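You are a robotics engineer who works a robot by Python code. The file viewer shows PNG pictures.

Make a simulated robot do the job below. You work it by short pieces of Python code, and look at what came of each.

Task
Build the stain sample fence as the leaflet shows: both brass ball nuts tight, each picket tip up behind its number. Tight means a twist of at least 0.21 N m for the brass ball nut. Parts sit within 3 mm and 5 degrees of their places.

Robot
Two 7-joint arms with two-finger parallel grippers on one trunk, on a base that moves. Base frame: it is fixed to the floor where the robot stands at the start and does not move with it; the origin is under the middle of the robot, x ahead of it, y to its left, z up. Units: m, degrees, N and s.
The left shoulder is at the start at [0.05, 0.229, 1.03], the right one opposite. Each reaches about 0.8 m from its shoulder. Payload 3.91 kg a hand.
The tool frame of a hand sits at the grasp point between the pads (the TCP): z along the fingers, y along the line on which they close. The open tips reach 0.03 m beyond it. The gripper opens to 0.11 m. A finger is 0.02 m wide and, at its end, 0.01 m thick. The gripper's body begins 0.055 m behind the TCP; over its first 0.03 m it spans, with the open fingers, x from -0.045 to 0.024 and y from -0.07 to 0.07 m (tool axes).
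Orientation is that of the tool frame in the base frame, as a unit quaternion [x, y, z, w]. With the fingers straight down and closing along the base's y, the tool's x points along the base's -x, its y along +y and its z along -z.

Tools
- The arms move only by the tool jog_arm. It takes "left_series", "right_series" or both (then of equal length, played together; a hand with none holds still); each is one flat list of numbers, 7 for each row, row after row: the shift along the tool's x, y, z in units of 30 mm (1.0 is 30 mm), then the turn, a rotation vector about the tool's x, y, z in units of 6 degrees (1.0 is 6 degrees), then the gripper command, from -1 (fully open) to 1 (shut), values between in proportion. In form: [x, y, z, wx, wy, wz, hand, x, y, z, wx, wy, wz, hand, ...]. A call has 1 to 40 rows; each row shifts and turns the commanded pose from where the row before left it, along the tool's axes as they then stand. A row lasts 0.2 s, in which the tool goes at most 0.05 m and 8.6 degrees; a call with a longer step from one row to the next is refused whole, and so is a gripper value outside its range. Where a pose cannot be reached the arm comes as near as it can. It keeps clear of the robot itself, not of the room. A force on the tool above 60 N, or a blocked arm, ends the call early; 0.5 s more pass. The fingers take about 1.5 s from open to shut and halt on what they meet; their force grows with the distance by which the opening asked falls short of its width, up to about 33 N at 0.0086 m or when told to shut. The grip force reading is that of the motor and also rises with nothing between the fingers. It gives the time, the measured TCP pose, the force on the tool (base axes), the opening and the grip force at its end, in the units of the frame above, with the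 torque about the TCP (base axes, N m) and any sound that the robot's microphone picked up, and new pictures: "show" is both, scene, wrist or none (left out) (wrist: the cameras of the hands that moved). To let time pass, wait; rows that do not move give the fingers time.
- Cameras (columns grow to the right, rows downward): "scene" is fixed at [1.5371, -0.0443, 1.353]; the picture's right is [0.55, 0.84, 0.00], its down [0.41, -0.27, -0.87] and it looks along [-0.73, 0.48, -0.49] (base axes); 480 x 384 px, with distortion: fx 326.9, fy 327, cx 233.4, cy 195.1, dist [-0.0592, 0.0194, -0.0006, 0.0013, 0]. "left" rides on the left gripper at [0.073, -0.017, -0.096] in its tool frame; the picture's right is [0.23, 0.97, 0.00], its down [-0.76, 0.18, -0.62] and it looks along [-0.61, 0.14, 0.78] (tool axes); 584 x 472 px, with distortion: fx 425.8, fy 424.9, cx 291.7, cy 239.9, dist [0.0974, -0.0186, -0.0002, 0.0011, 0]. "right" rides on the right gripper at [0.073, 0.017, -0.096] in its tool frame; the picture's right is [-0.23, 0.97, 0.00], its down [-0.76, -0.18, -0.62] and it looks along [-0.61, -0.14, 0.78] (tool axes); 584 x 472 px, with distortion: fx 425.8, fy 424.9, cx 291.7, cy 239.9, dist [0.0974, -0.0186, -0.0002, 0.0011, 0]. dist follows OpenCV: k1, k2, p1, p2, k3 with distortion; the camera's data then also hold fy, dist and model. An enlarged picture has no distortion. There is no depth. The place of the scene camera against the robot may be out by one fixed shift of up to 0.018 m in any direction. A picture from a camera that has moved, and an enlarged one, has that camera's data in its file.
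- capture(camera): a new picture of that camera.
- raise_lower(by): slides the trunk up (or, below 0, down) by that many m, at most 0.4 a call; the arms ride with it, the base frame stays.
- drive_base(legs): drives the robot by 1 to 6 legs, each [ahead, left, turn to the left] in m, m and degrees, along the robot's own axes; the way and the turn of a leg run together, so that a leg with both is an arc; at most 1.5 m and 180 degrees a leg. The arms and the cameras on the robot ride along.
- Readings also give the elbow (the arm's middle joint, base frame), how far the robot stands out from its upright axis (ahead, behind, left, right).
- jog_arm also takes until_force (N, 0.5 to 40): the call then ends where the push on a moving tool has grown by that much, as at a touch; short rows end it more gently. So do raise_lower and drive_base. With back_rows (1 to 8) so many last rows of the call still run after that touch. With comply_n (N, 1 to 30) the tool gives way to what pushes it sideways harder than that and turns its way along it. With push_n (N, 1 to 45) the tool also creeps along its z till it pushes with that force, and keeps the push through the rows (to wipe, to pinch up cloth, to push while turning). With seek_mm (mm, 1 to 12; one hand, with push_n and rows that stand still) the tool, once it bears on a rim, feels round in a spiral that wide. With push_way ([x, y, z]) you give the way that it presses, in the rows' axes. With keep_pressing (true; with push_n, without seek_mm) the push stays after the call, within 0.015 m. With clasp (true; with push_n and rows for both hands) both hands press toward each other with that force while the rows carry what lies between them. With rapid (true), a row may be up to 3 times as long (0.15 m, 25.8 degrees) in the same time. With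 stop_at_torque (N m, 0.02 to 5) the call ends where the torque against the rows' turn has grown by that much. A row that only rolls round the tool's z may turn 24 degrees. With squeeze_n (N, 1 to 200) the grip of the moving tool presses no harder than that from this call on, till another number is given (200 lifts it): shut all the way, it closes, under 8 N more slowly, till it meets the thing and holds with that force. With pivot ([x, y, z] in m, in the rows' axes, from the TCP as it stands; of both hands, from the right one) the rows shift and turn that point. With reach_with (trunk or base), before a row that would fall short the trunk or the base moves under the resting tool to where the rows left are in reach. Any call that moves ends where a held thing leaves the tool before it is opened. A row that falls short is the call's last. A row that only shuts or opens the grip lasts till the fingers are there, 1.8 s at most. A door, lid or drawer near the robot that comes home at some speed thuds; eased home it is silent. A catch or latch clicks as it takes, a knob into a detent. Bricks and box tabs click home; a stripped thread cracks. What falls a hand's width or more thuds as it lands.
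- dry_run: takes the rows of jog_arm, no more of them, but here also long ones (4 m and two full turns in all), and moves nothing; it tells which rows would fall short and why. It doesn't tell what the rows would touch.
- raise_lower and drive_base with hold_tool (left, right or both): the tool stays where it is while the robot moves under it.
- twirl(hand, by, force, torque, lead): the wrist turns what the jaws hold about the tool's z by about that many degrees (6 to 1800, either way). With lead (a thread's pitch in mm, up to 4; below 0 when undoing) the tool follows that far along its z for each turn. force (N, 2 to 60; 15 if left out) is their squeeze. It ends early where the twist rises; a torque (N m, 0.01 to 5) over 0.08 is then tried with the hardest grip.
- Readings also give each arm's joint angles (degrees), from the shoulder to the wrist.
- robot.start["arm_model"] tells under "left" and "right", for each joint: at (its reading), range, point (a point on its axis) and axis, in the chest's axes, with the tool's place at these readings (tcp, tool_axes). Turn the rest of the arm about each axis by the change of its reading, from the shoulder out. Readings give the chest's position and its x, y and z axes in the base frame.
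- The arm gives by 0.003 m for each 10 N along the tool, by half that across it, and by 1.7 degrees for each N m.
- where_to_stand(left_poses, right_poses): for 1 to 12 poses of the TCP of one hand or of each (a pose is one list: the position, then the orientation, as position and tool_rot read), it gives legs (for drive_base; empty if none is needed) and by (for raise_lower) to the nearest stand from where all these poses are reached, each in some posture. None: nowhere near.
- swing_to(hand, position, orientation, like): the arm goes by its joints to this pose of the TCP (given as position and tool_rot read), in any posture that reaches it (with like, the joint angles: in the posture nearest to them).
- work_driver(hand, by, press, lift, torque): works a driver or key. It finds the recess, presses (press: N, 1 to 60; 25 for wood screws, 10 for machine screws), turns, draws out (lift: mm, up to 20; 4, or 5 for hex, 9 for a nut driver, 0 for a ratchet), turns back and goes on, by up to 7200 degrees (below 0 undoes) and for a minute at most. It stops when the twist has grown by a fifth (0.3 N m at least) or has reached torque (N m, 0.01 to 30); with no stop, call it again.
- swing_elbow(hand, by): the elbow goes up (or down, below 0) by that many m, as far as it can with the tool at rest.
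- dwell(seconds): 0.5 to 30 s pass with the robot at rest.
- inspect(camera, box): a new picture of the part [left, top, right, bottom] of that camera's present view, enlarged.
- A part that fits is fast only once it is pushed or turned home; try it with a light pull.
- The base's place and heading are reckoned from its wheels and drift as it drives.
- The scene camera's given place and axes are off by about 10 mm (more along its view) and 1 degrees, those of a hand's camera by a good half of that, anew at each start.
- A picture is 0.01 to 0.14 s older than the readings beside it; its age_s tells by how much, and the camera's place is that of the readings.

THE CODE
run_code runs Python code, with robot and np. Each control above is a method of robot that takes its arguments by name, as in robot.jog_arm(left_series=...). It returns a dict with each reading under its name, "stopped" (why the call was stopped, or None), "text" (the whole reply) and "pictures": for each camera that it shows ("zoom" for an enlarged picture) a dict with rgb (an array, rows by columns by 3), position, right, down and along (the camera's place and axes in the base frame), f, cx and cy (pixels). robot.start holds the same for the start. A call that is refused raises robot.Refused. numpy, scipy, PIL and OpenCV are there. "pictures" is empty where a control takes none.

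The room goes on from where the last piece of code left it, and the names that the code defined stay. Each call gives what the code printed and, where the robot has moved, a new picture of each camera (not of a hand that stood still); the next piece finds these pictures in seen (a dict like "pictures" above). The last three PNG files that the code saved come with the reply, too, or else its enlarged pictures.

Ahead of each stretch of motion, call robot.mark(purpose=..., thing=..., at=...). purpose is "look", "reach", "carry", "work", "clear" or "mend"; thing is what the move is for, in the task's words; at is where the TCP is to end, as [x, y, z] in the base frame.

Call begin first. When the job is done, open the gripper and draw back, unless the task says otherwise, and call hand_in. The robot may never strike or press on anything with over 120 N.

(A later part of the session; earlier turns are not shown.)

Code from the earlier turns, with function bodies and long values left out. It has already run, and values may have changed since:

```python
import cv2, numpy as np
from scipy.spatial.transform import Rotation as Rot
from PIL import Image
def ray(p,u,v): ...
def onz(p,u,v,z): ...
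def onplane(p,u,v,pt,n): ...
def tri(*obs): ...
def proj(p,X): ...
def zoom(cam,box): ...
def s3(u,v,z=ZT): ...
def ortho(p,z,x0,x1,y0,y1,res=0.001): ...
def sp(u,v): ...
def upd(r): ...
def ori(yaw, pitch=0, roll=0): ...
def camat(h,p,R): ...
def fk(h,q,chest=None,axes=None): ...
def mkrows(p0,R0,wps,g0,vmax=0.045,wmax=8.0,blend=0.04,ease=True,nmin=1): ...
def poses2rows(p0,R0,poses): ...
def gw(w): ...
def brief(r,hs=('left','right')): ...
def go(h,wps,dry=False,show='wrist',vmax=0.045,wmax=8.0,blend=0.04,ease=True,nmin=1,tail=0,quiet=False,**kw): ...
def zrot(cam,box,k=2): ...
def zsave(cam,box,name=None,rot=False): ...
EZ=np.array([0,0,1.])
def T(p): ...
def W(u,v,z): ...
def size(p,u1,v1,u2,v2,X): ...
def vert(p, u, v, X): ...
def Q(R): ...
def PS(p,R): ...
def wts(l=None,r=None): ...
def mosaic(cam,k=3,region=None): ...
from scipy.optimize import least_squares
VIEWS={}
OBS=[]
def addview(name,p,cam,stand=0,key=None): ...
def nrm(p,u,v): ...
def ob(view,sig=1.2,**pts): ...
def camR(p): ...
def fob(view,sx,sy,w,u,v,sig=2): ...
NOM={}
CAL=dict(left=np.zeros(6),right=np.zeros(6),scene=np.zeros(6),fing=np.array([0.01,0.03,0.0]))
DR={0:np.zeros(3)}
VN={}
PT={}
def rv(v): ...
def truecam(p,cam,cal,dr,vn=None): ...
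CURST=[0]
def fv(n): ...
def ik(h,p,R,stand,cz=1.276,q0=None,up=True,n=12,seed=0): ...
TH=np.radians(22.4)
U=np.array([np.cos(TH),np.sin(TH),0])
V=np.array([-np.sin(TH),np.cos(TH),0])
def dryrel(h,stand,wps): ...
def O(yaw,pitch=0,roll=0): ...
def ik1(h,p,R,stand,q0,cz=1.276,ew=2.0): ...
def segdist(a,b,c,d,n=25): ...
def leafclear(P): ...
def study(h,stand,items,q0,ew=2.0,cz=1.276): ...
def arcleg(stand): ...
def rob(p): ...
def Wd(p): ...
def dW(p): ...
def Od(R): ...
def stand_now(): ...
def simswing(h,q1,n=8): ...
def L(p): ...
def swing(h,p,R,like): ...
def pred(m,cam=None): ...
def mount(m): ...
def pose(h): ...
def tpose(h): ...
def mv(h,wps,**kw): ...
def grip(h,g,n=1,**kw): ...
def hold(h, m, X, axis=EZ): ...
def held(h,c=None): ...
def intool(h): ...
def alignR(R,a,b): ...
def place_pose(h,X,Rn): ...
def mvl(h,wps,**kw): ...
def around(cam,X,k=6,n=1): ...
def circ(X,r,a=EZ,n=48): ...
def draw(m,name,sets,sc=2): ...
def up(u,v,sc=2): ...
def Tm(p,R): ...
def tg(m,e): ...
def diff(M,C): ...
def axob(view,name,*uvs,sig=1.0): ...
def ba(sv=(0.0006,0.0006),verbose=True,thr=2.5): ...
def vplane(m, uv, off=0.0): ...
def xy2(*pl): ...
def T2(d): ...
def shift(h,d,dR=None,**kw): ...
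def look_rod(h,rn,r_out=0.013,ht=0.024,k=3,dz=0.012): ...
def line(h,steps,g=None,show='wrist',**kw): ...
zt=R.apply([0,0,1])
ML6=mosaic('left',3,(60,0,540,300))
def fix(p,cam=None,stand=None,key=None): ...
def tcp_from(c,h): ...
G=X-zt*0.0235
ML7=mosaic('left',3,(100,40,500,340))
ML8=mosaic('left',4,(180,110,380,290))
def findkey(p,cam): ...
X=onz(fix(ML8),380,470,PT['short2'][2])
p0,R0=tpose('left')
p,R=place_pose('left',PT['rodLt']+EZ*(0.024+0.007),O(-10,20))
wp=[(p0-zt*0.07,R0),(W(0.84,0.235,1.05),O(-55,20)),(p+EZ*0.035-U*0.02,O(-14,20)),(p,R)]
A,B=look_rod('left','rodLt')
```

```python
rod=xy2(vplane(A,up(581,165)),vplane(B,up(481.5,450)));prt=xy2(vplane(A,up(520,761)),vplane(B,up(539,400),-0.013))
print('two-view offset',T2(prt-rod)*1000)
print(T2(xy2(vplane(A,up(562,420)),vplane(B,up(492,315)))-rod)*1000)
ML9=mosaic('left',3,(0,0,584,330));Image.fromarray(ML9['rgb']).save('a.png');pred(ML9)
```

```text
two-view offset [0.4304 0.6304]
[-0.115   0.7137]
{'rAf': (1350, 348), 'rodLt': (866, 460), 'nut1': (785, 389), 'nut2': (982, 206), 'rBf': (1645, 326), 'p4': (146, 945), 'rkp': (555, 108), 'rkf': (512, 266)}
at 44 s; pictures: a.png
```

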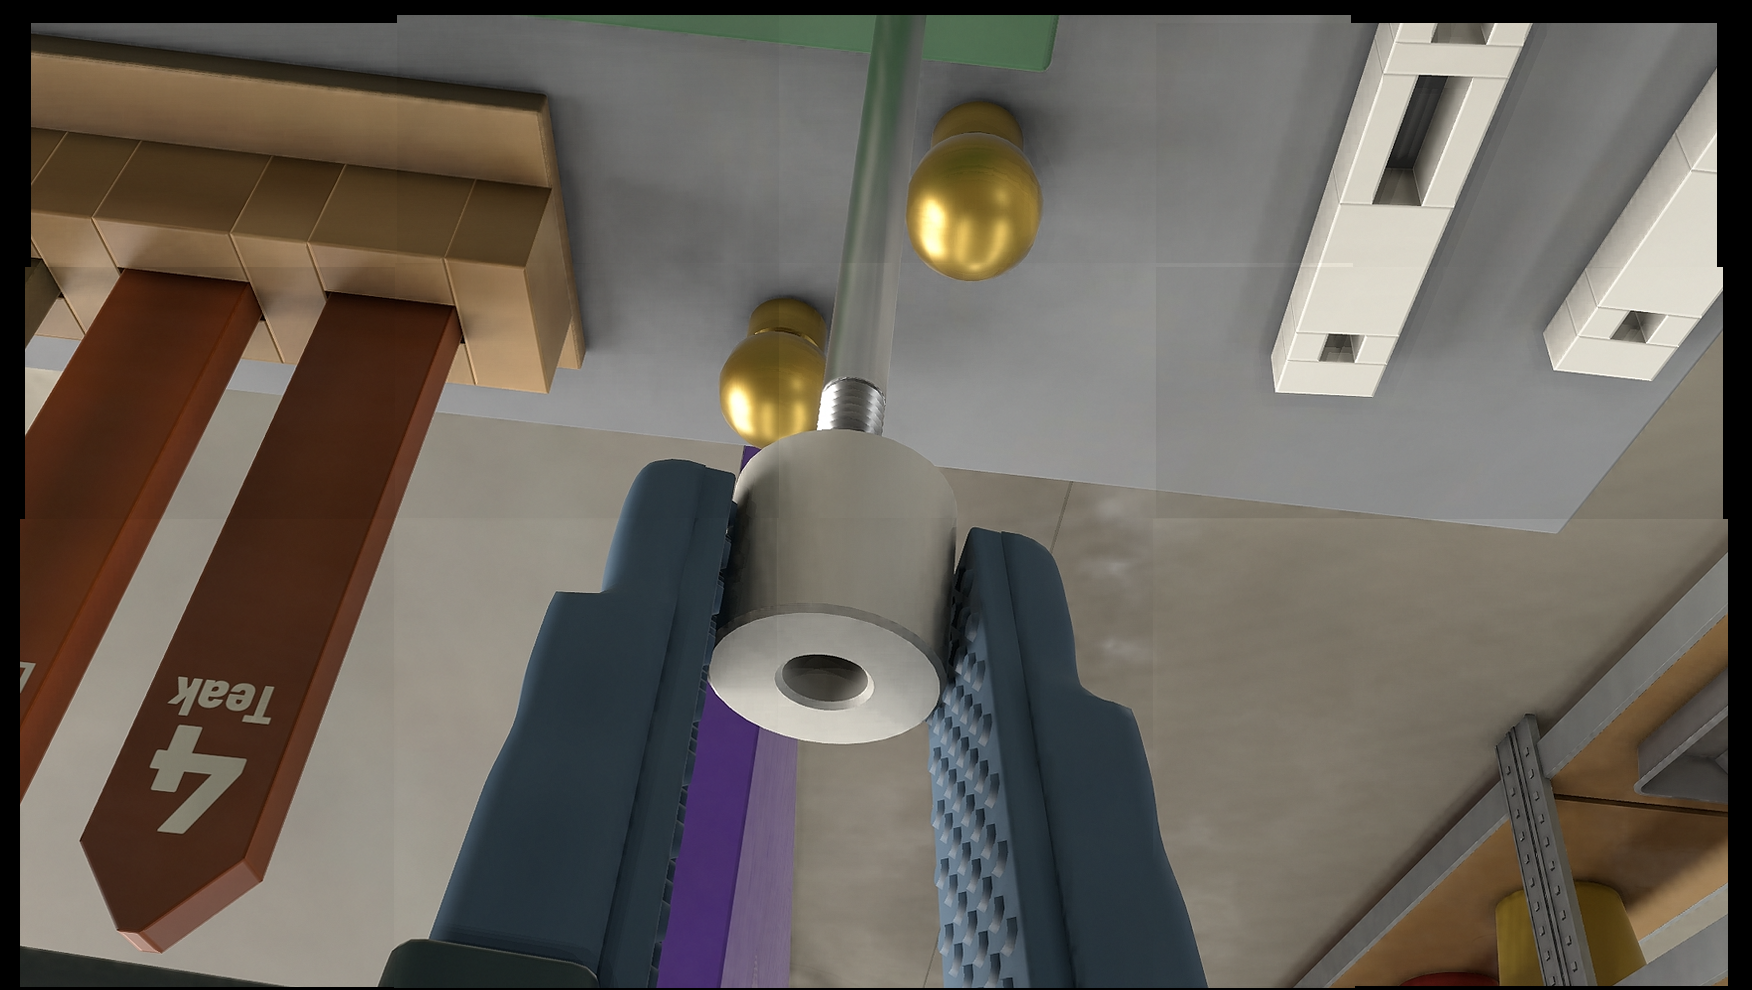

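```python
addview('ML9',ML9,'left',2,'l9');addview('A10',A,'left',2,'l9');addview('B10',B,'scene',0,'s')
ob('ML9',rAf=(1341,348),rBf=(1638,327),nut2=(974.5,206));ob('ML9',sig=2,nut1=(777,390),p4=(141,942),rkp=(546,108),rkf=(524,266))
axob('A10','rodLt',up(581,165),up(600,20));ob('B10',sig=0.7,rodLt=up(483,430))
OBS[:]=[o for o in OBS if o[1]!='rkf'];del PT['rkf']
sd=ba(sv=(0.001,0.0006));print(VN['l9']*1000)
d=-(0.0002*U+0.00065*V)
r=line('left',[d-EZ*0.003]+[-EZ*0.003]*3+[-EZ*0.005]*17,until_force=7)
```

```text
rms 0.55 cost 74.8 ax [ 0.1  0.  -0.1  0.6  0.1]
left [ 2.8 -1.9 -1.5] [ 0.53  0.77 -0.59] | right [-2.8  2.4  4.2] [-0.53  0.02  0.55] | scene [-8.2 -5.8 13.9] [-0.52  0.81  0.57] | fing [0.0095 0.0295 0.001 ] drift {0: [0.0, 0.0, 0.0], 1: [-1.5, 2.4, 1.1], 2: [-2.3, 4.2, 4.5]}
VN {}
[-0.8571  1.3703  0.0771 -0.1549 -0.0388 -0.0676]
t 45.9 stopped: stopped in row 7 (left hand): the force on the tool changed by as much as was asked; the commanded pose now lies on the row's line, as far along as the tool got
  left p [0.8035, 0.6037, 1.02] q [-0.105, 0.979, 0.019, 0.176] F [0.0, 0.4, 0.0] M [0.01, 0.0, -0.01] w 0.0252 gf 18.2 
    J [94.3, 60.8, -109.6, 109.4, 71.9, -59.2, 44.6] el [0.4753, 0.7015, 1.2789]
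  moved [ -0.1   1.1 -17.5] asked [ -0.2  -0.6 -97. ] at [0.9733 0.2569 1.0198]
at 46 s; pictures: scene, left
```

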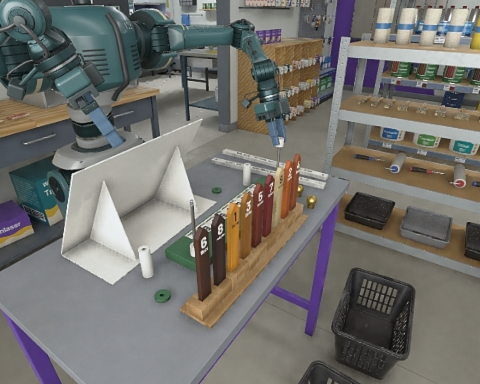

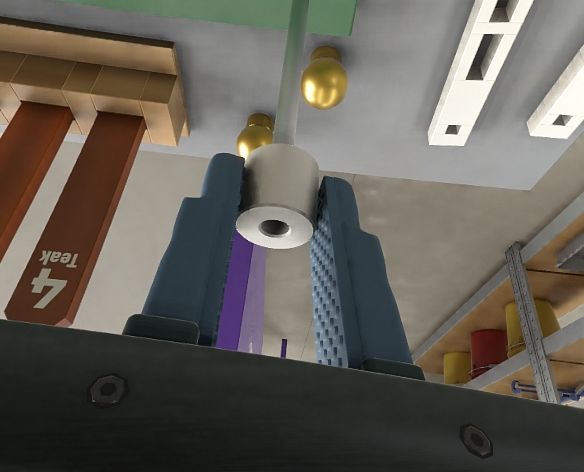

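```python
A,B=look_rod('left','rodLt',dz=0.0)
```

```text
model held-rod [  0.28   1.82 -10.16] tilt [-0.12 -0.06]
at 46 s; pictures: a.png, b.png
```

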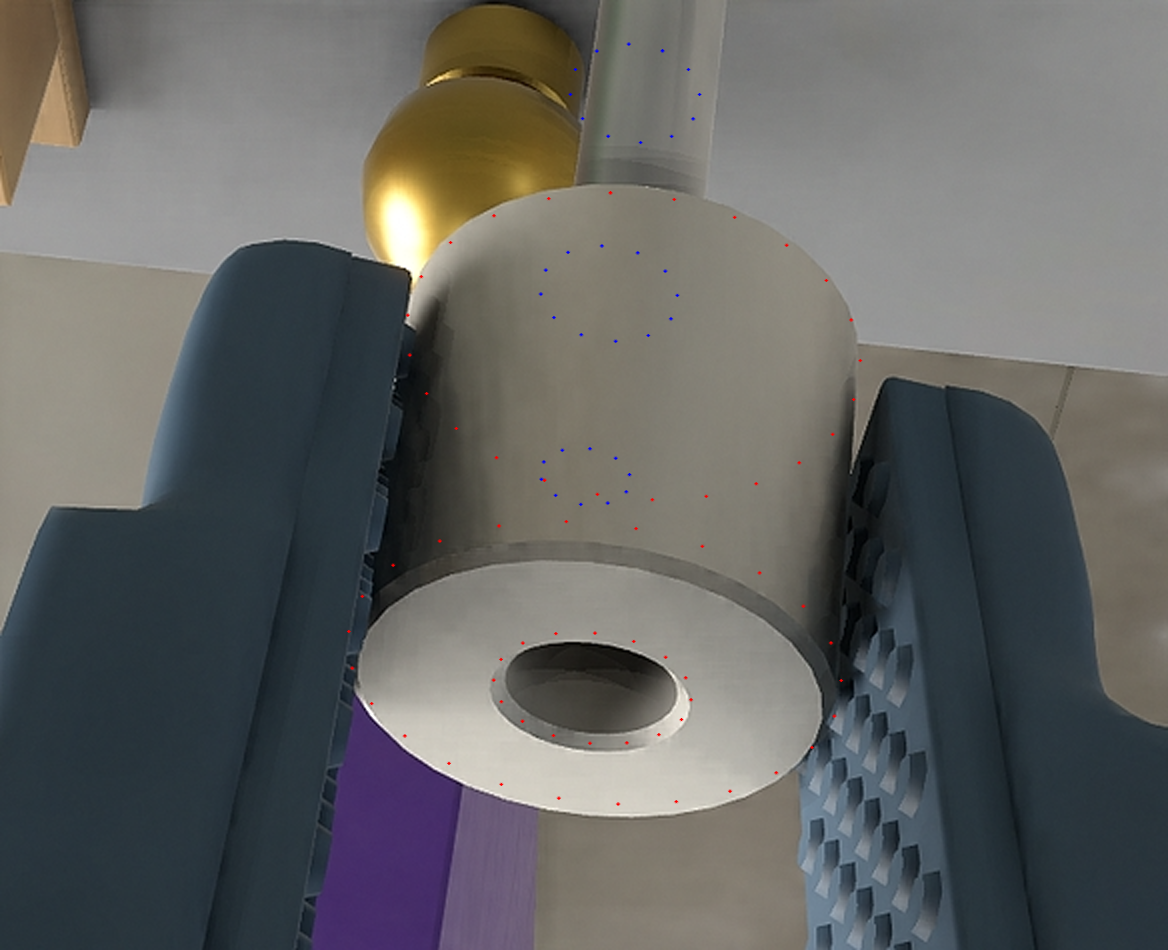

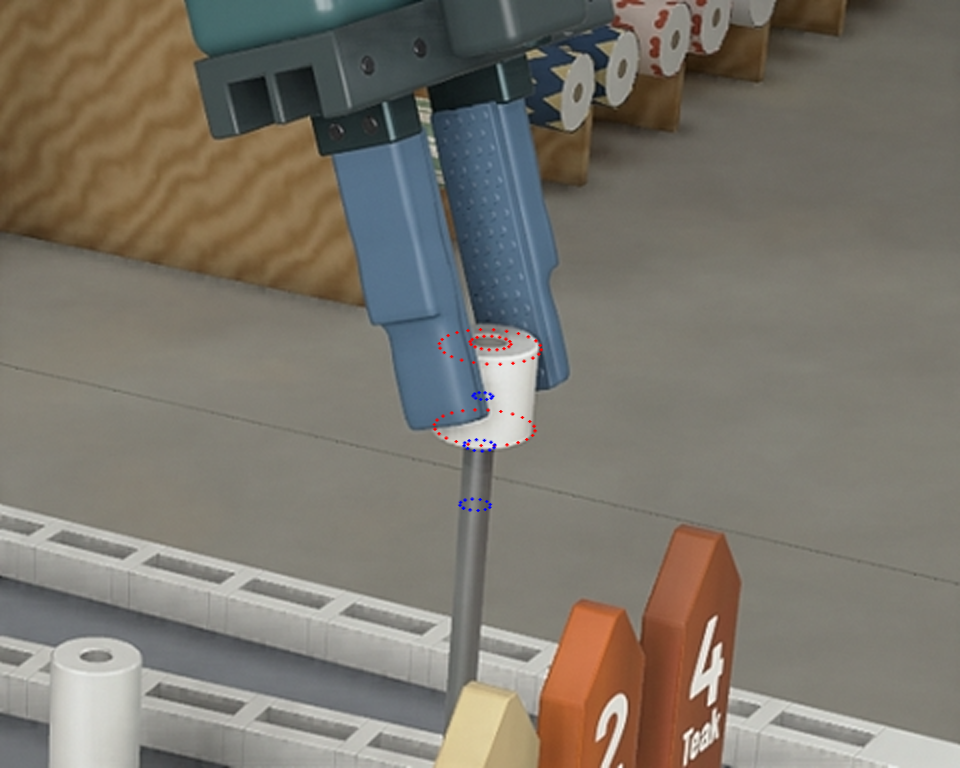

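```python
rod=xy2(vplane(A,up(644,165)),vplane(B,up(477,470)))
print(T2(xy2(vplane(A,up(634,328)),vplane(B,up(535.5,425),-0.013))-rod)*1000)
print(T2(xy2(vplane(A,up(590,696)),vplane(B,up(488.5,341)))-rod)*1000)
C=around('right',PT['rodLt'],6);X,a=held('left')
draw(C,'a.png',[(circ(X,.0052,a,16),(255,0,0)),(circ(X-a*.023,.013,a,24),(255,0,0)),(circ(PT['rodLt']-EZ*.03,.004,n=12),(0,0,255))])
Zt=around('right',PT['rodRt']-EZ*0.005,6);draw(Zt,'b.png',[(circ(PT['rodRt'],.003,n=12),(0,0,255)),(circ(PT['rodRt']-EZ*.012,.004,n=12),(255,0,0))])
```

```text
[1.0308 0.5385]
[0.3629 0.5966]
at 46 s; pictures: a.png, b.png
```

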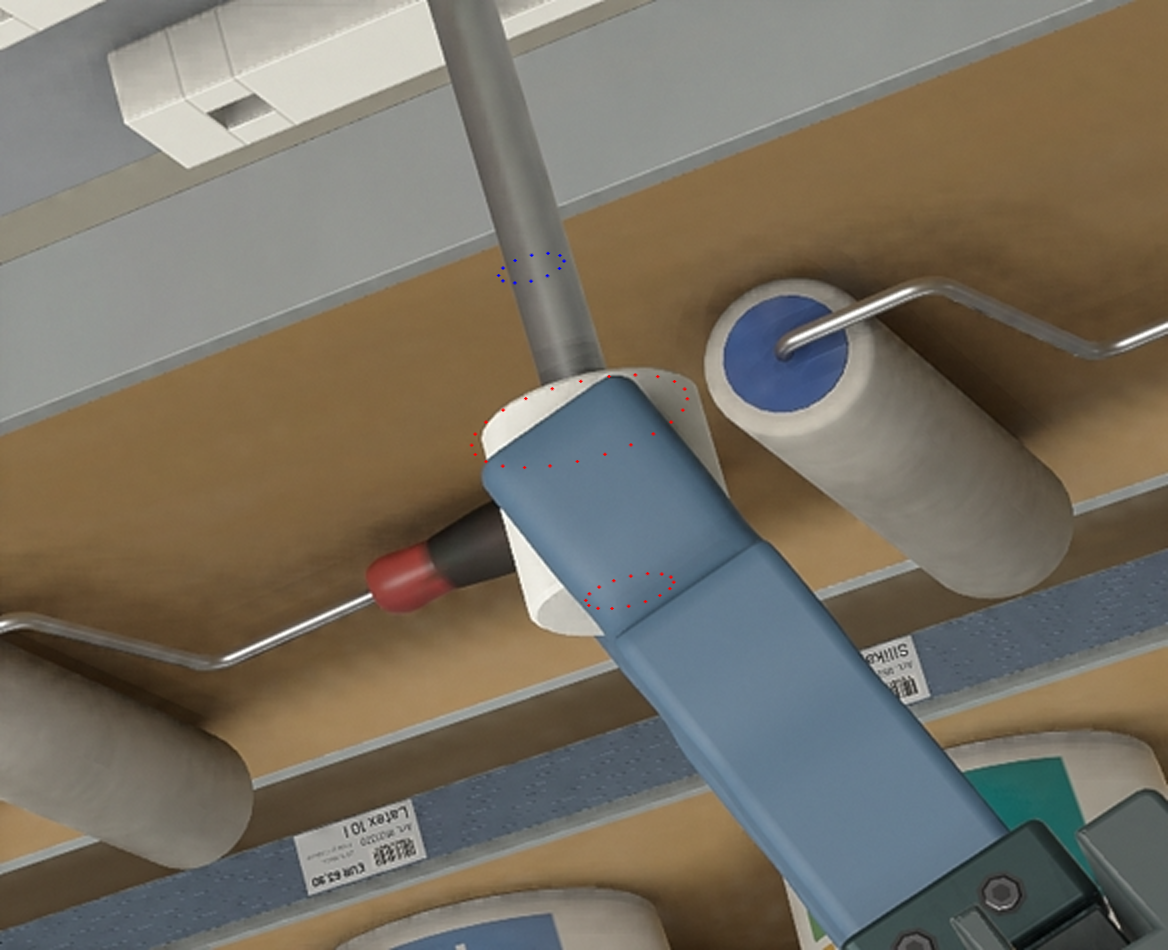

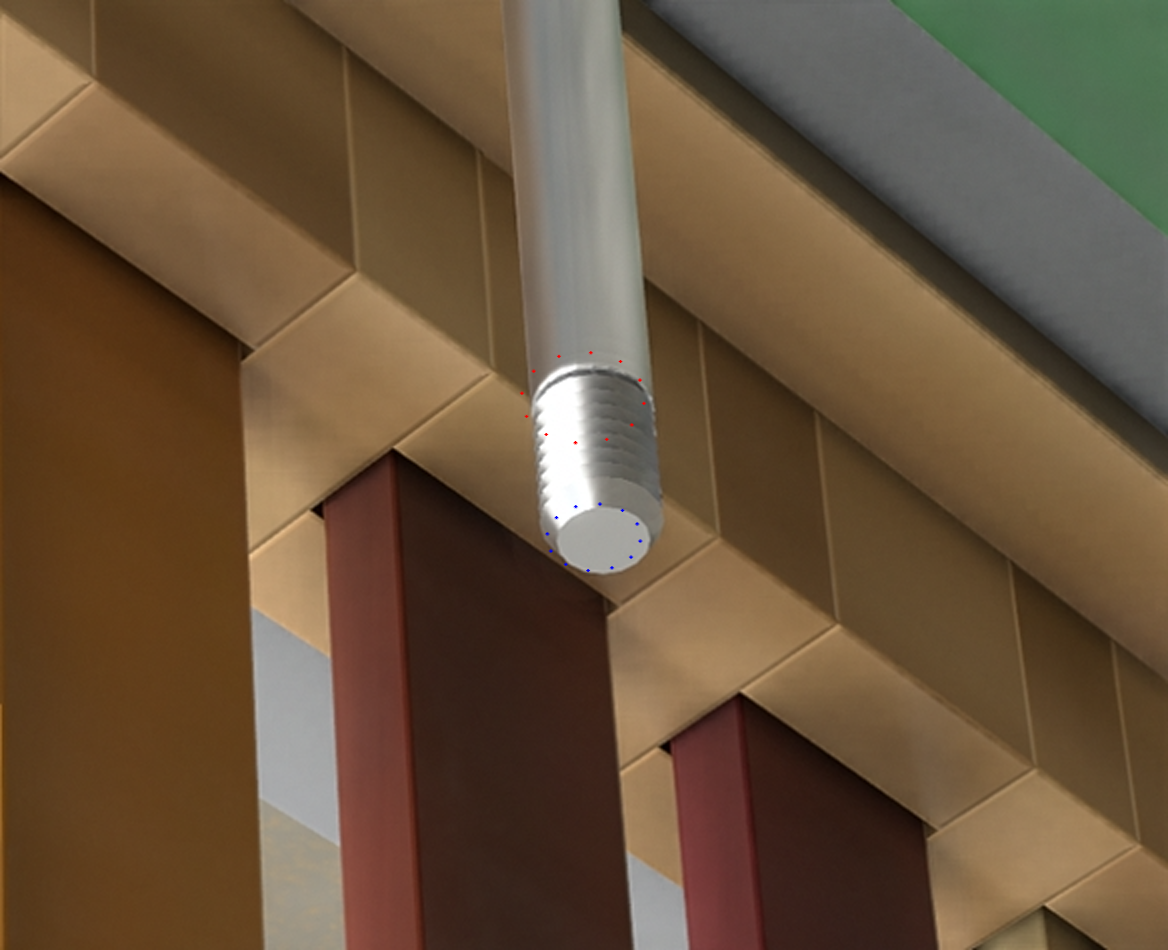

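```python
def crop(m,box,name,sc=8,sets=()):
    x0,y0,x1,y1=[int(b) for b in box];x0=max(x0,0);y0=max(y0,0);q=dict(m);q['rgb']=m['rgb'][y0:y1,x0:x1];q['cx']=m['cx']-x0;q['cy']=m['cy']-y0
    im=cv2.resize(q['rgb'],None,fx=sc,fy=sc,interpolation=cv2.INTER_CUBIC)
    q.update(rgb=im,f=m['f']*sc,cx=(q['cx']+.5)*sc-.5,cy=(q['cy']+.5)*sc-.5)
    draw(q,name,sets,1);return q
B2=crop(B,(200,150,290,270),'a.png',8)
C2=crop(C,(220,130,380,330),'b.png',5)
```

```text
at 46 s; pictures: a.png, b.png
```

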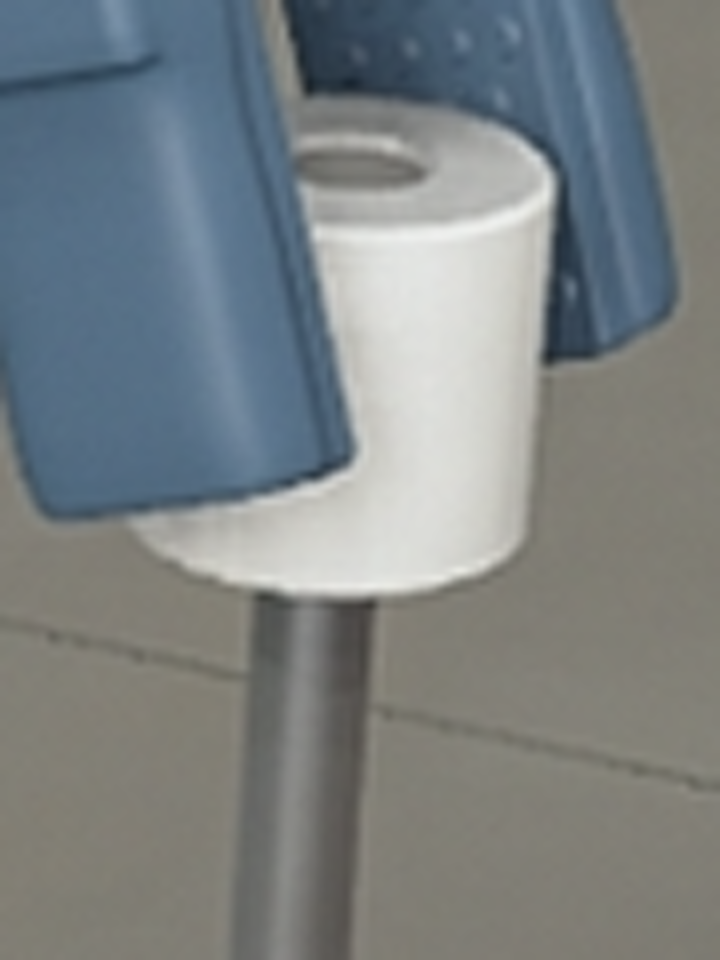

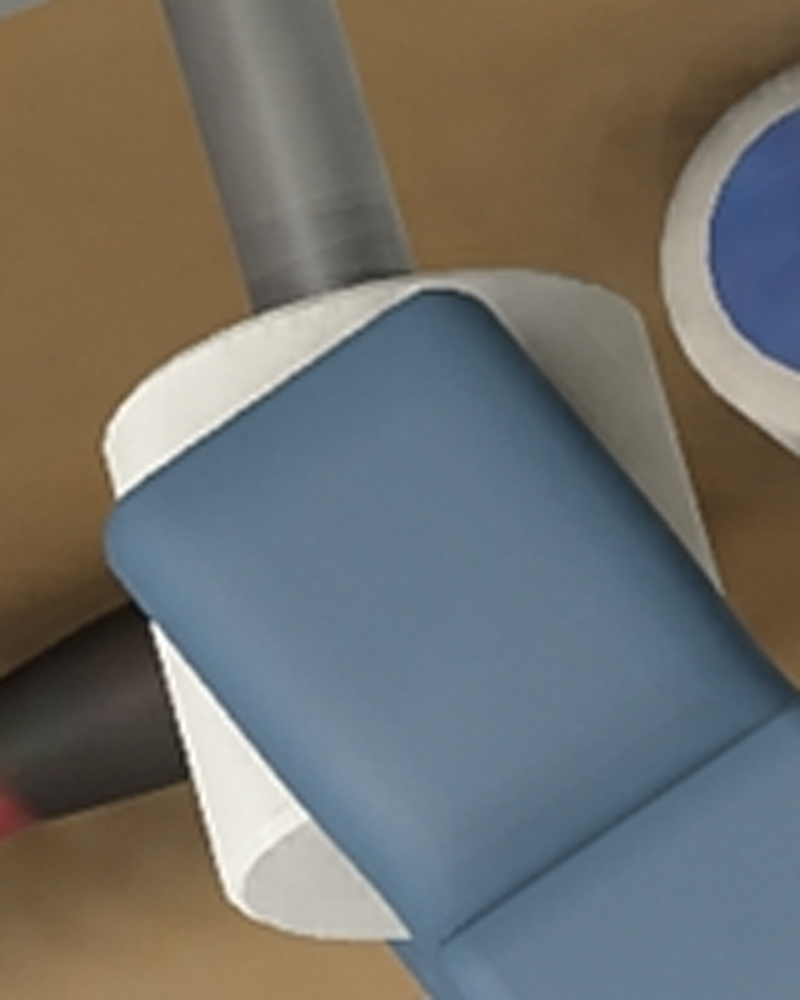

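```python
d=(0.0002*U-0.0007*V)
r=line('left',[d,-EZ*0.001,-EZ*0.002,-EZ*0.002]+[-EZ*0.005]*15,until_force=7)
```

```text
t 50.2 stopped: None
  left p [0.8049, 0.6039, 0.9408] q [-0.105, 0.979, 0.019, 0.176] F [-1.3, -1.0, 1.3] M [-0.02, -0.03, -0.03] w 0.0252 gf 18.5 
    J [84.4, 56.6, -112.6, 103.2, 63.1, -49.7, 48.8] el [0.4921, 0.6977, 1.2505]
  moved [ -0.   -1.8 -80.5] asked [  0.2  -0.7 -80. ] at [0.9733 0.255  0.9393]
at 50 s; pictures: scene, left
```

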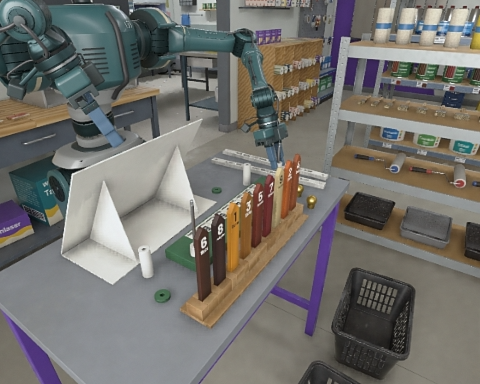

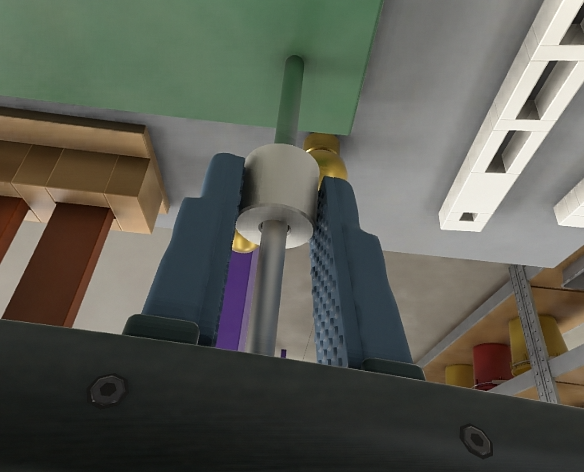

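```python
r=grip('left',gw(0.048))
Image.fromarray(robot.capture(camera='left')['pictures']['left']['rgb']).save('b.png')
ra=(PT['rAn']+PT['rAf'])/2;dA=T(PT['rAf']-PT['rAn']);yawA=np.degrees(np.arctan2(dA[1],dA[0]));print(T(ra),yawA)
p0,R0=tpose('left');zt=R0.apply([0,0,1])
G=ra.copy();G[2]=0.8545
robot.mark(purpose='reach',thing='rail',at=L(Wd(G)))
wp=[(p0-zt*0.05-U*0.025+EZ*0.01,R0,gw(0.05)),(G+EZ*0.125-V*0.04,O(0,8)),(G+EZ*0.06,O(yawA))]
r=mvl('left',wp,blend=0.02,vmax=0.04)
ML10=mosaic('left',3,(0,0,584,360));Image.fromarray(ML10['rgb']).save('a.png');pred(ML10)
```

```text
t 51.0 stopped: None
  left p [0.8052, 0.6042, 0.941] q [-0.105, 0.979, 0.019, 0.176] F [0.7, -0.1, -0.9] M [-0.01, -0.01, 0.02] w 0.048 gf 0.0 
    J [84.4, 56.7, -112.5, 103.2, 63.1, -49.8, 48.8] el [0.4924, 0.6956, 1.2515]
[0.8806 0.3565 0.8356] 4.210744625073652
t 53.1 stopped: None
  left p [0.6801, 0.6631, 0.9149] q [-0.226, 0.974, 0.0, 0.0] F [-0.6, -0.5, 0.7] M [-0.04, -0.01, 0.02] w 0.0502 gf 0.2 
    J [86.2, 69.5, -117.3, 102.8, 81.0, -60.4, 39.9] el [0.4256, 0.7044, 1.2558]
  err [0.4302 0.9849 1.4094] [-0.0005  0.0899 -0.1928]
{'rodLb': (71, 778), 'nut2': (197, 1042), 'basenl': (298, 429)}
at 53 s; pictures: scene, left, b.png, a.png
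```

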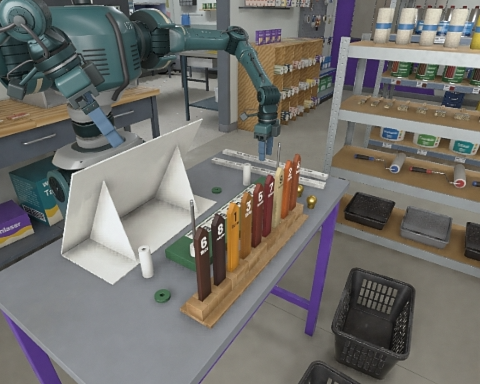

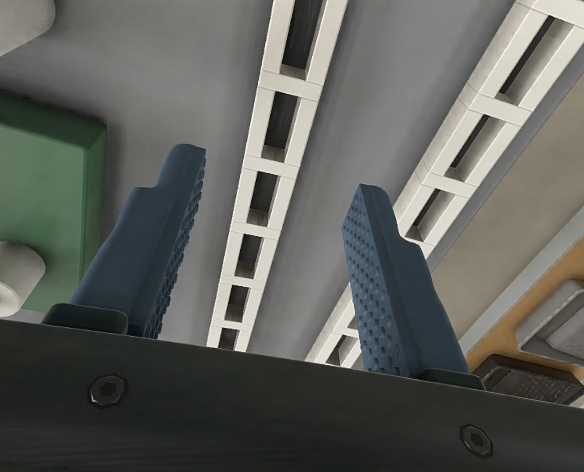

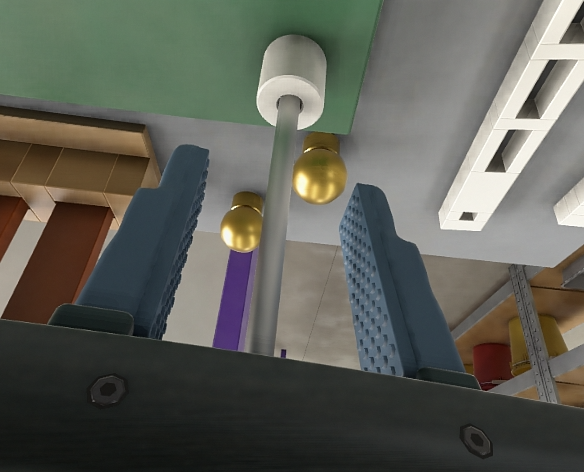

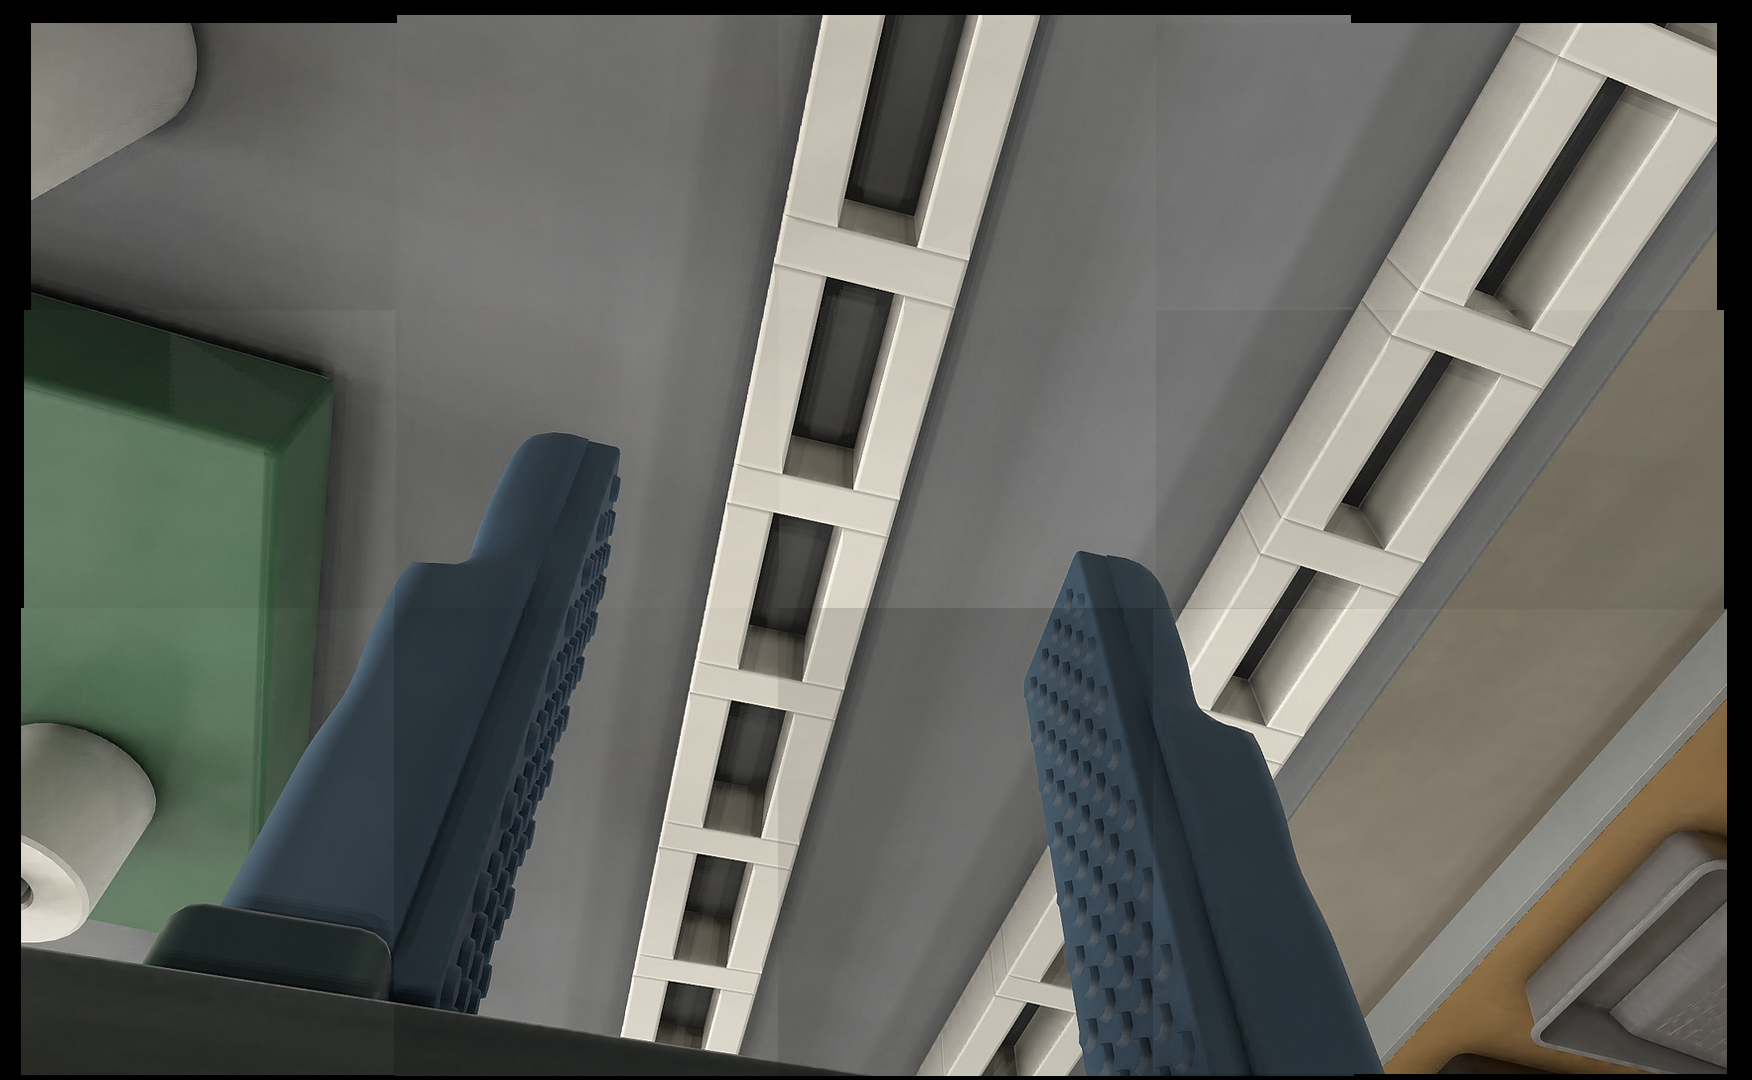

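```python
f=fix(ML10);zr=PT['rAn'][2]
slots=[[(826,278),(895,294),(854,489),(783,473)],[(773,513),(833,526),(803,680),(739,668)],[(730,701),(786,711),(761,837),(705,828)],[(697,854),(747,862),(727,967),(676,959)]]
cs=[]
for sl in slots:
    P=np.array([onz(f,*uv,zr) for uv in sl]);cs.append(P.mean(0));print(T(P.mean(0)),[round(np.linalg.norm(P[i]-P[i-1])*1000,1) for i in range(4)])
cs=np.array(cs);d=T(cs[-1]-cs[0]);print('pitch',np.linalg.norm(d)/3,'yaw',np.degrees(np.arctan2(d[1],d[0])),'width',np.linalg.norm(onz(f,776,263,zr)-onz(f,953,307,zr)))
p0,R0=tpose('left');print(T(p0),R0.inv().apply(cs-p0))
```

```text
[0.8811 0.3567 0.8356] [np.float64(30.5), np.float64(9.8), np.float64(30.7), np.float64(11.1)]
[0.9185 0.3593 0.8356] [np.float64(30.4), np.float64(9.6), np.float64(30.4), np.float64(11.1)]
[0.9561 0.3621 0.8356] [np.float64(30.5), np.float64(9.8), np.float64(30.5), np.float64(10.6)]
[0.9935 0.3649 0.8356] [np.float64(30.4), np.float64(9.6), np.float64(30.6), np.float64(10.6)]
pitch 0.037590701059408364 yaw 4.156329901494392 width 0.02522576674484816
[0.8813 0.3573 0.9159] [[ 0.0002 -0.0006  0.0804]
 [-0.0373 -0.0007  0.0803]
 [-0.075  -0.0005  0.0803]
 [-0.1126 -0.0004  0.0802]]
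at 53 s; pictures: none, as the robot has not moved
```

```python
print([round(np.linalg.norm(PT[a]-PT[b])*1000,2) for a,b in zip(['d98','d87','d76','d65','d54','d43','d32'],['d87','d76','d65','d54','d43','d32','d21'])])
G=cs[0].copy();G[2]=0.8543
r=mvl('left',[(G,O(yawA))],vmax=0.02)
ML11=mosaic('left',3,(100,0,500,360));Image.fromarray(ML11['rgb']).save('b.png')
```

```text
[np.float64(37.8), np.float64(37.77), np.float64(37.54), np.float64(37.82), np.float64(37.92), np.float64(37.93), np.float64(37.9)]
t 54.6 stopped: None
  left p [0.6803, 0.6594, 0.8533] q [-0.226, 0.974, 0.001, 0.0] F [0.0, 0.7, -1.2] M [-0.02, 0.0, 0.02] w 0.0502 gf 0.0 
    J [77.4, 63.7, -118.1, 95.4, 78.5, -51.8, 41.1] el [0.4494, 0.7029, 1.2291]
  err [-0.4534 -2.962  -1.8051] [ 0.0327  0.1318 -0.1763]
at 55 s; pictures: scene, left, b.png
```

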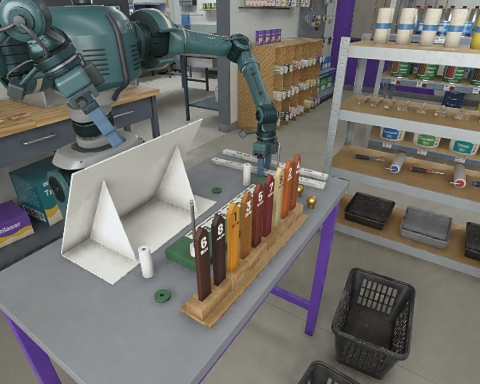

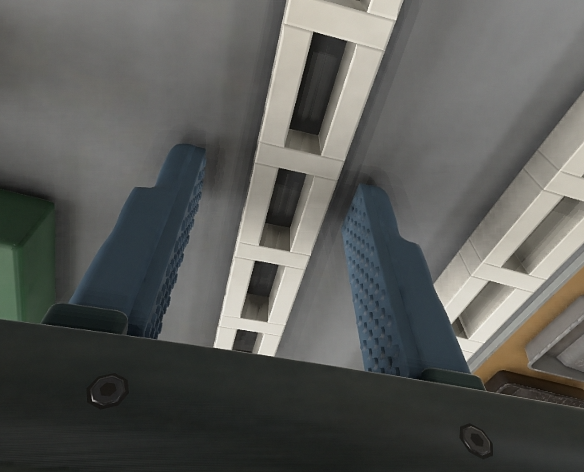

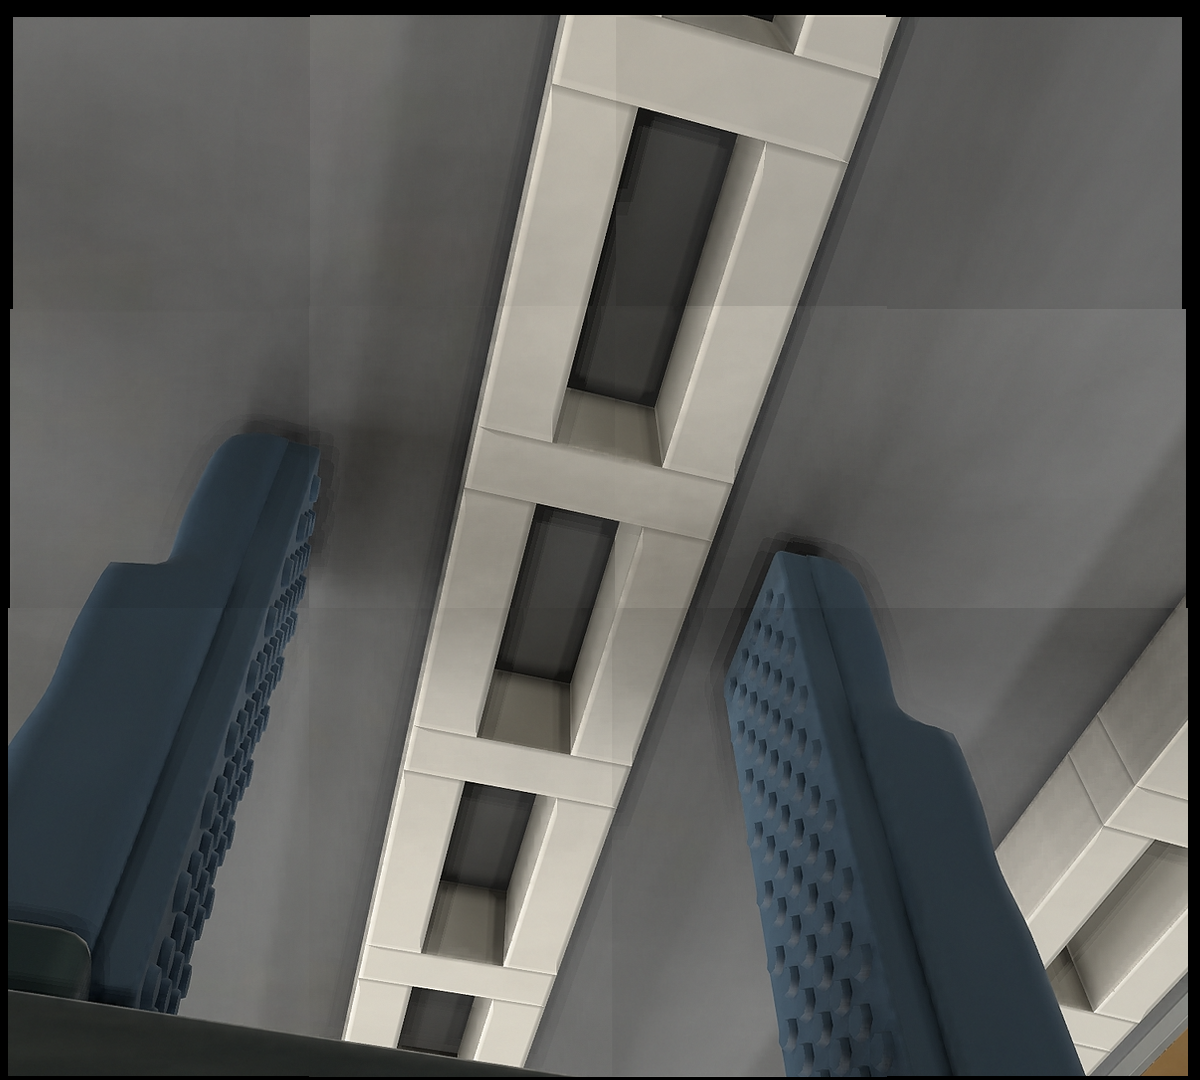

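```python
r=grip('left',1.0,squeeze_n=200)
ML12=mosaic('left',3,(100,0,500,360));Image.fromarray(ML12['rgb']).save('b.png')
```

```text
t 55.3 stopped: None
  left p [0.6801, 0.6595, 0.8532] q [-0.226, 0.974, 0.001, 0.0] F [0.0, 1.8, 1.4] M [0.01, -0.02, 0.02] w 0.0253 gf 33.0 
    J [77.3, 63.8, -118.0, 95.4, 78.5, -51.8, 41.1] el [0.4494, 0.7029, 1.2291]
at 55 s; pictures: scene, left, b.png
```

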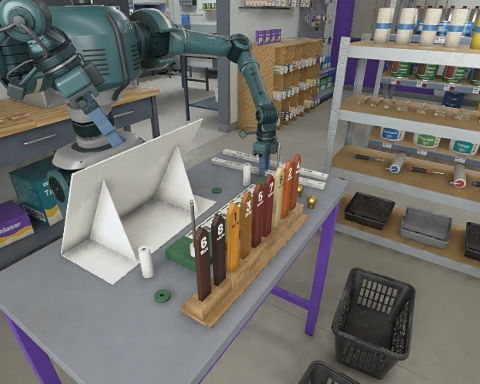

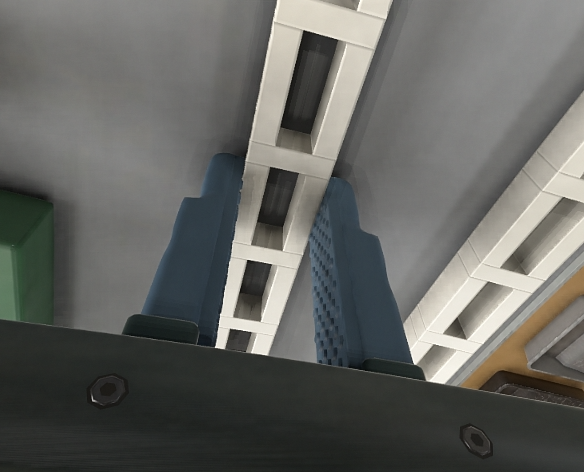

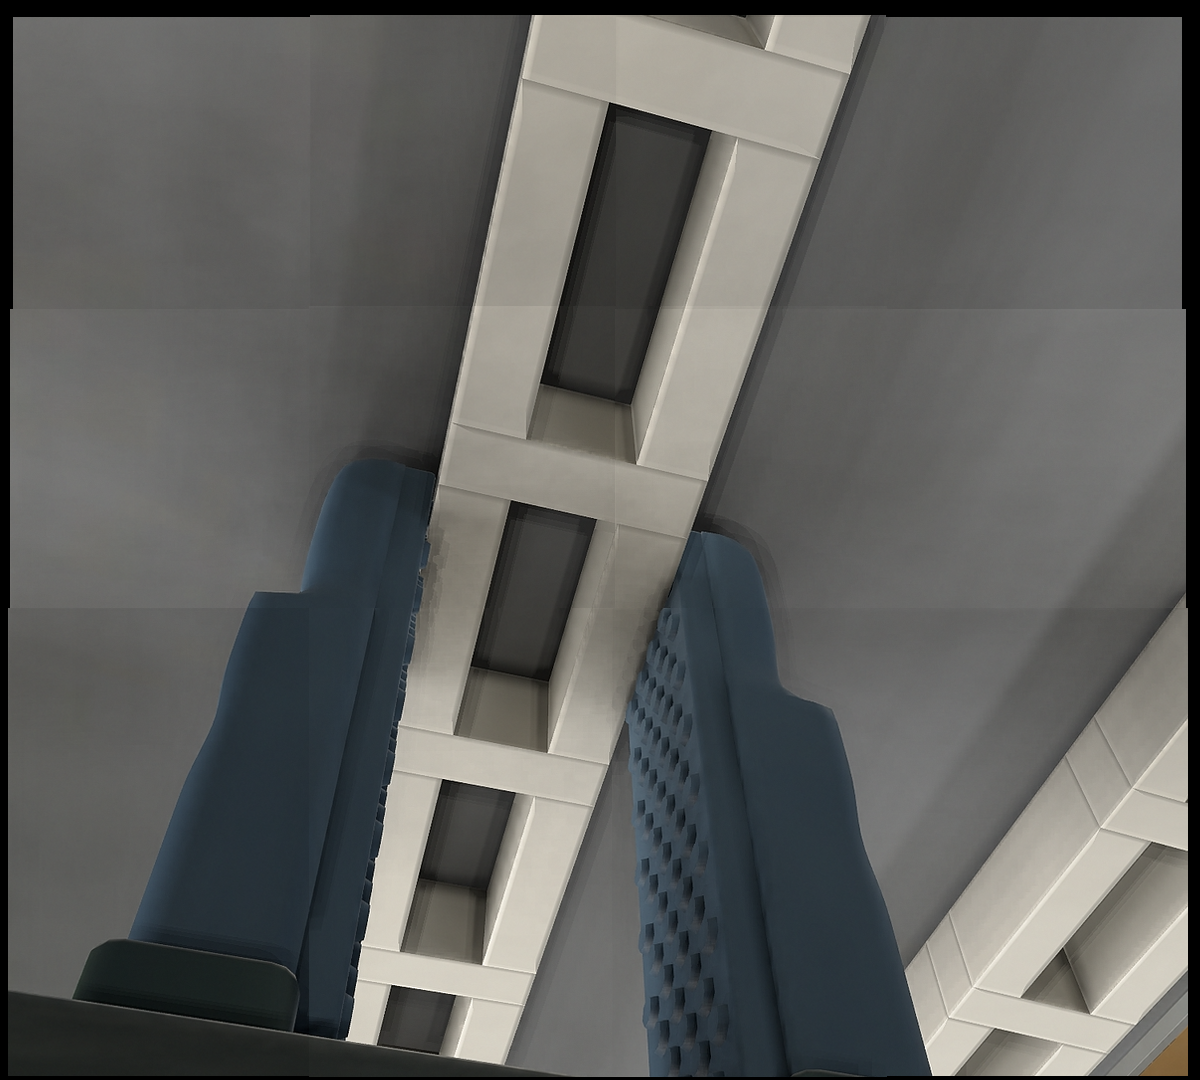

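```python
def fit_rail(m,pts):
    f=fix(m);Rm=camR(f)
    def res(x):
        R=rv([0,0,TH+x[3]])@rv([x[4],x[5],0])
        P=np.array([[k*0.038+e*x[6],s*x[7],0] for (k,e,s),uv in pts])@R.T+x[:3]
        return np.concatenate([(proj(f,P)-np.array([uv for _,uv in pts])).ravel(),[x[4]/0.002,x[5]/0.001]])
    x0=np.concatenate([tpose(m['cam'])[0]-EZ*0.018,[0.05,0,0,0.0155,0.0054]]);s_=least_squares(res,x0,x_scale=0.001);x=s_.x
    print('rail',T(x[:3]),np.degrees(x[3:6]),x[6:]*2000,'rms',np.sqrt((s_.fun**2).mean()))
    R=rv([0,0,TH+x[3]])@rv([x[4],x[5],0]);return Rm.T@(x[:3]-f['position']),Rm.T@R
pts=[((-1,-1,-1),(611,102)),((-1,-1,1),(738,138)),((-1,1,-1),(526,438)),((-1,1,1),(637,464)),((0,-1,-1),(512,500)),((0,-1,1),(617,523)),((0,1,-1),(454,734)),((0,1,1),(548,753)),((1,-1,-1),(443,779)),((1,-1,1),(534,796)),((1,1,-1),(402,950)),((1,1,1),(483,965)),((2,-1,-1),(391,985)),((2,-1,1),(471,998)),((-2,1,1),(765,50))]
RAIL=fit_rail(ML12,pts)
def obj_intool(h,OB):
    c=robot.capture(camera=h)['pictures'][h];f=fix(c,h);Rm=camR(f);X=f['position']+Rm@OB[0];Ro=Rm@OB[1];p,R=tpose(h)
    return R.inv().apply(X-p),R.inv()*Rot.from_matrix(Ro)
x,Ro=obj_intool('left',RAIL);print(x,Ro.as_matrix())
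def tile(cam,X,half=40,sc=6,m=None):
    m=m or around(cam,X,6);u,v=proj(fix(m),X)[0];x0=int(np.clip(u-half,0,m['rgb'].shape[1]-2*half));y0=int(np.clip(v-half,0,m['rgb'].shape[0]-2*half))
    q=dict(m);q.update(rgb=cv2.resize(m['rgb'][y0:y0+2*half,x0:x0+2*half],None,fx=sc,fy=sc,interpolation=cv2.INTER_CUBIC),f=m['f']*sc,cx=(m['cx']-x0+.5)*sc-.5,cy=(m['cy']-y0+.5)*sc-.5);return q
def grid(ts,name,sets=(),nc=2):
    out=[];ims=[]
    for i,q in enumerate(ts):
        im=q['rgb'].copy();f=fix(q)
        for P,col in sets:
            for u,v in proj(f,P):
                if -5<u<5000 and -5<v<5000: cv2.circle(im,(int(round(u*16)),int(round(v*16))),20,col,-1,cv2.LINE_AA,4)
        ims.append(im);q2=dict(q);q2['cx']=q['cx']+im.shape[1]*(i%nc);q2['cy']=q['cy']+im.shape[0]*(i//nc);out.append(q2)
    while len(ims)%nc: ims.append(np.zeros_like(ims[0]))
    Image.fromarray(np.vstack([np.hstack(ims[j:j+nc]) for j in range(0,len(ims),nc)])).save(name);return out
ts=[tile('scene',PT['rodRt']-EZ*.004,30,8),tile('scene',PT['rodLt']-EZ*.004,30,8),tile('right',PT['rodRt']-EZ*.004,60,4),tile('right',PT['rodLt']-EZ*.004,30,8)]
g=grid(ts,'a.png');print([proj(fix(q),PT[n])[0].round(1) for q,n in zip(g,['rodRt','rodLt']*2)])
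```

```text
rail [0.8807 0.3545 0.8333] [3.9961 0.0309 0.0027] [31.091  11.1134] rms 0.6961330009902681
[-0.0014  0.0001  0.0191] [[-1.     -0.002   0.0017]
 [-0.0019  1.      0.0012]
 [-0.0017  0.0012 -1.    ]]
[array([240.8, 167.8]), array([731.2, 190.9]), array([252.4, 818.7]), array([763.8, 841.3])]
at 55 s; pictures: a.png
```

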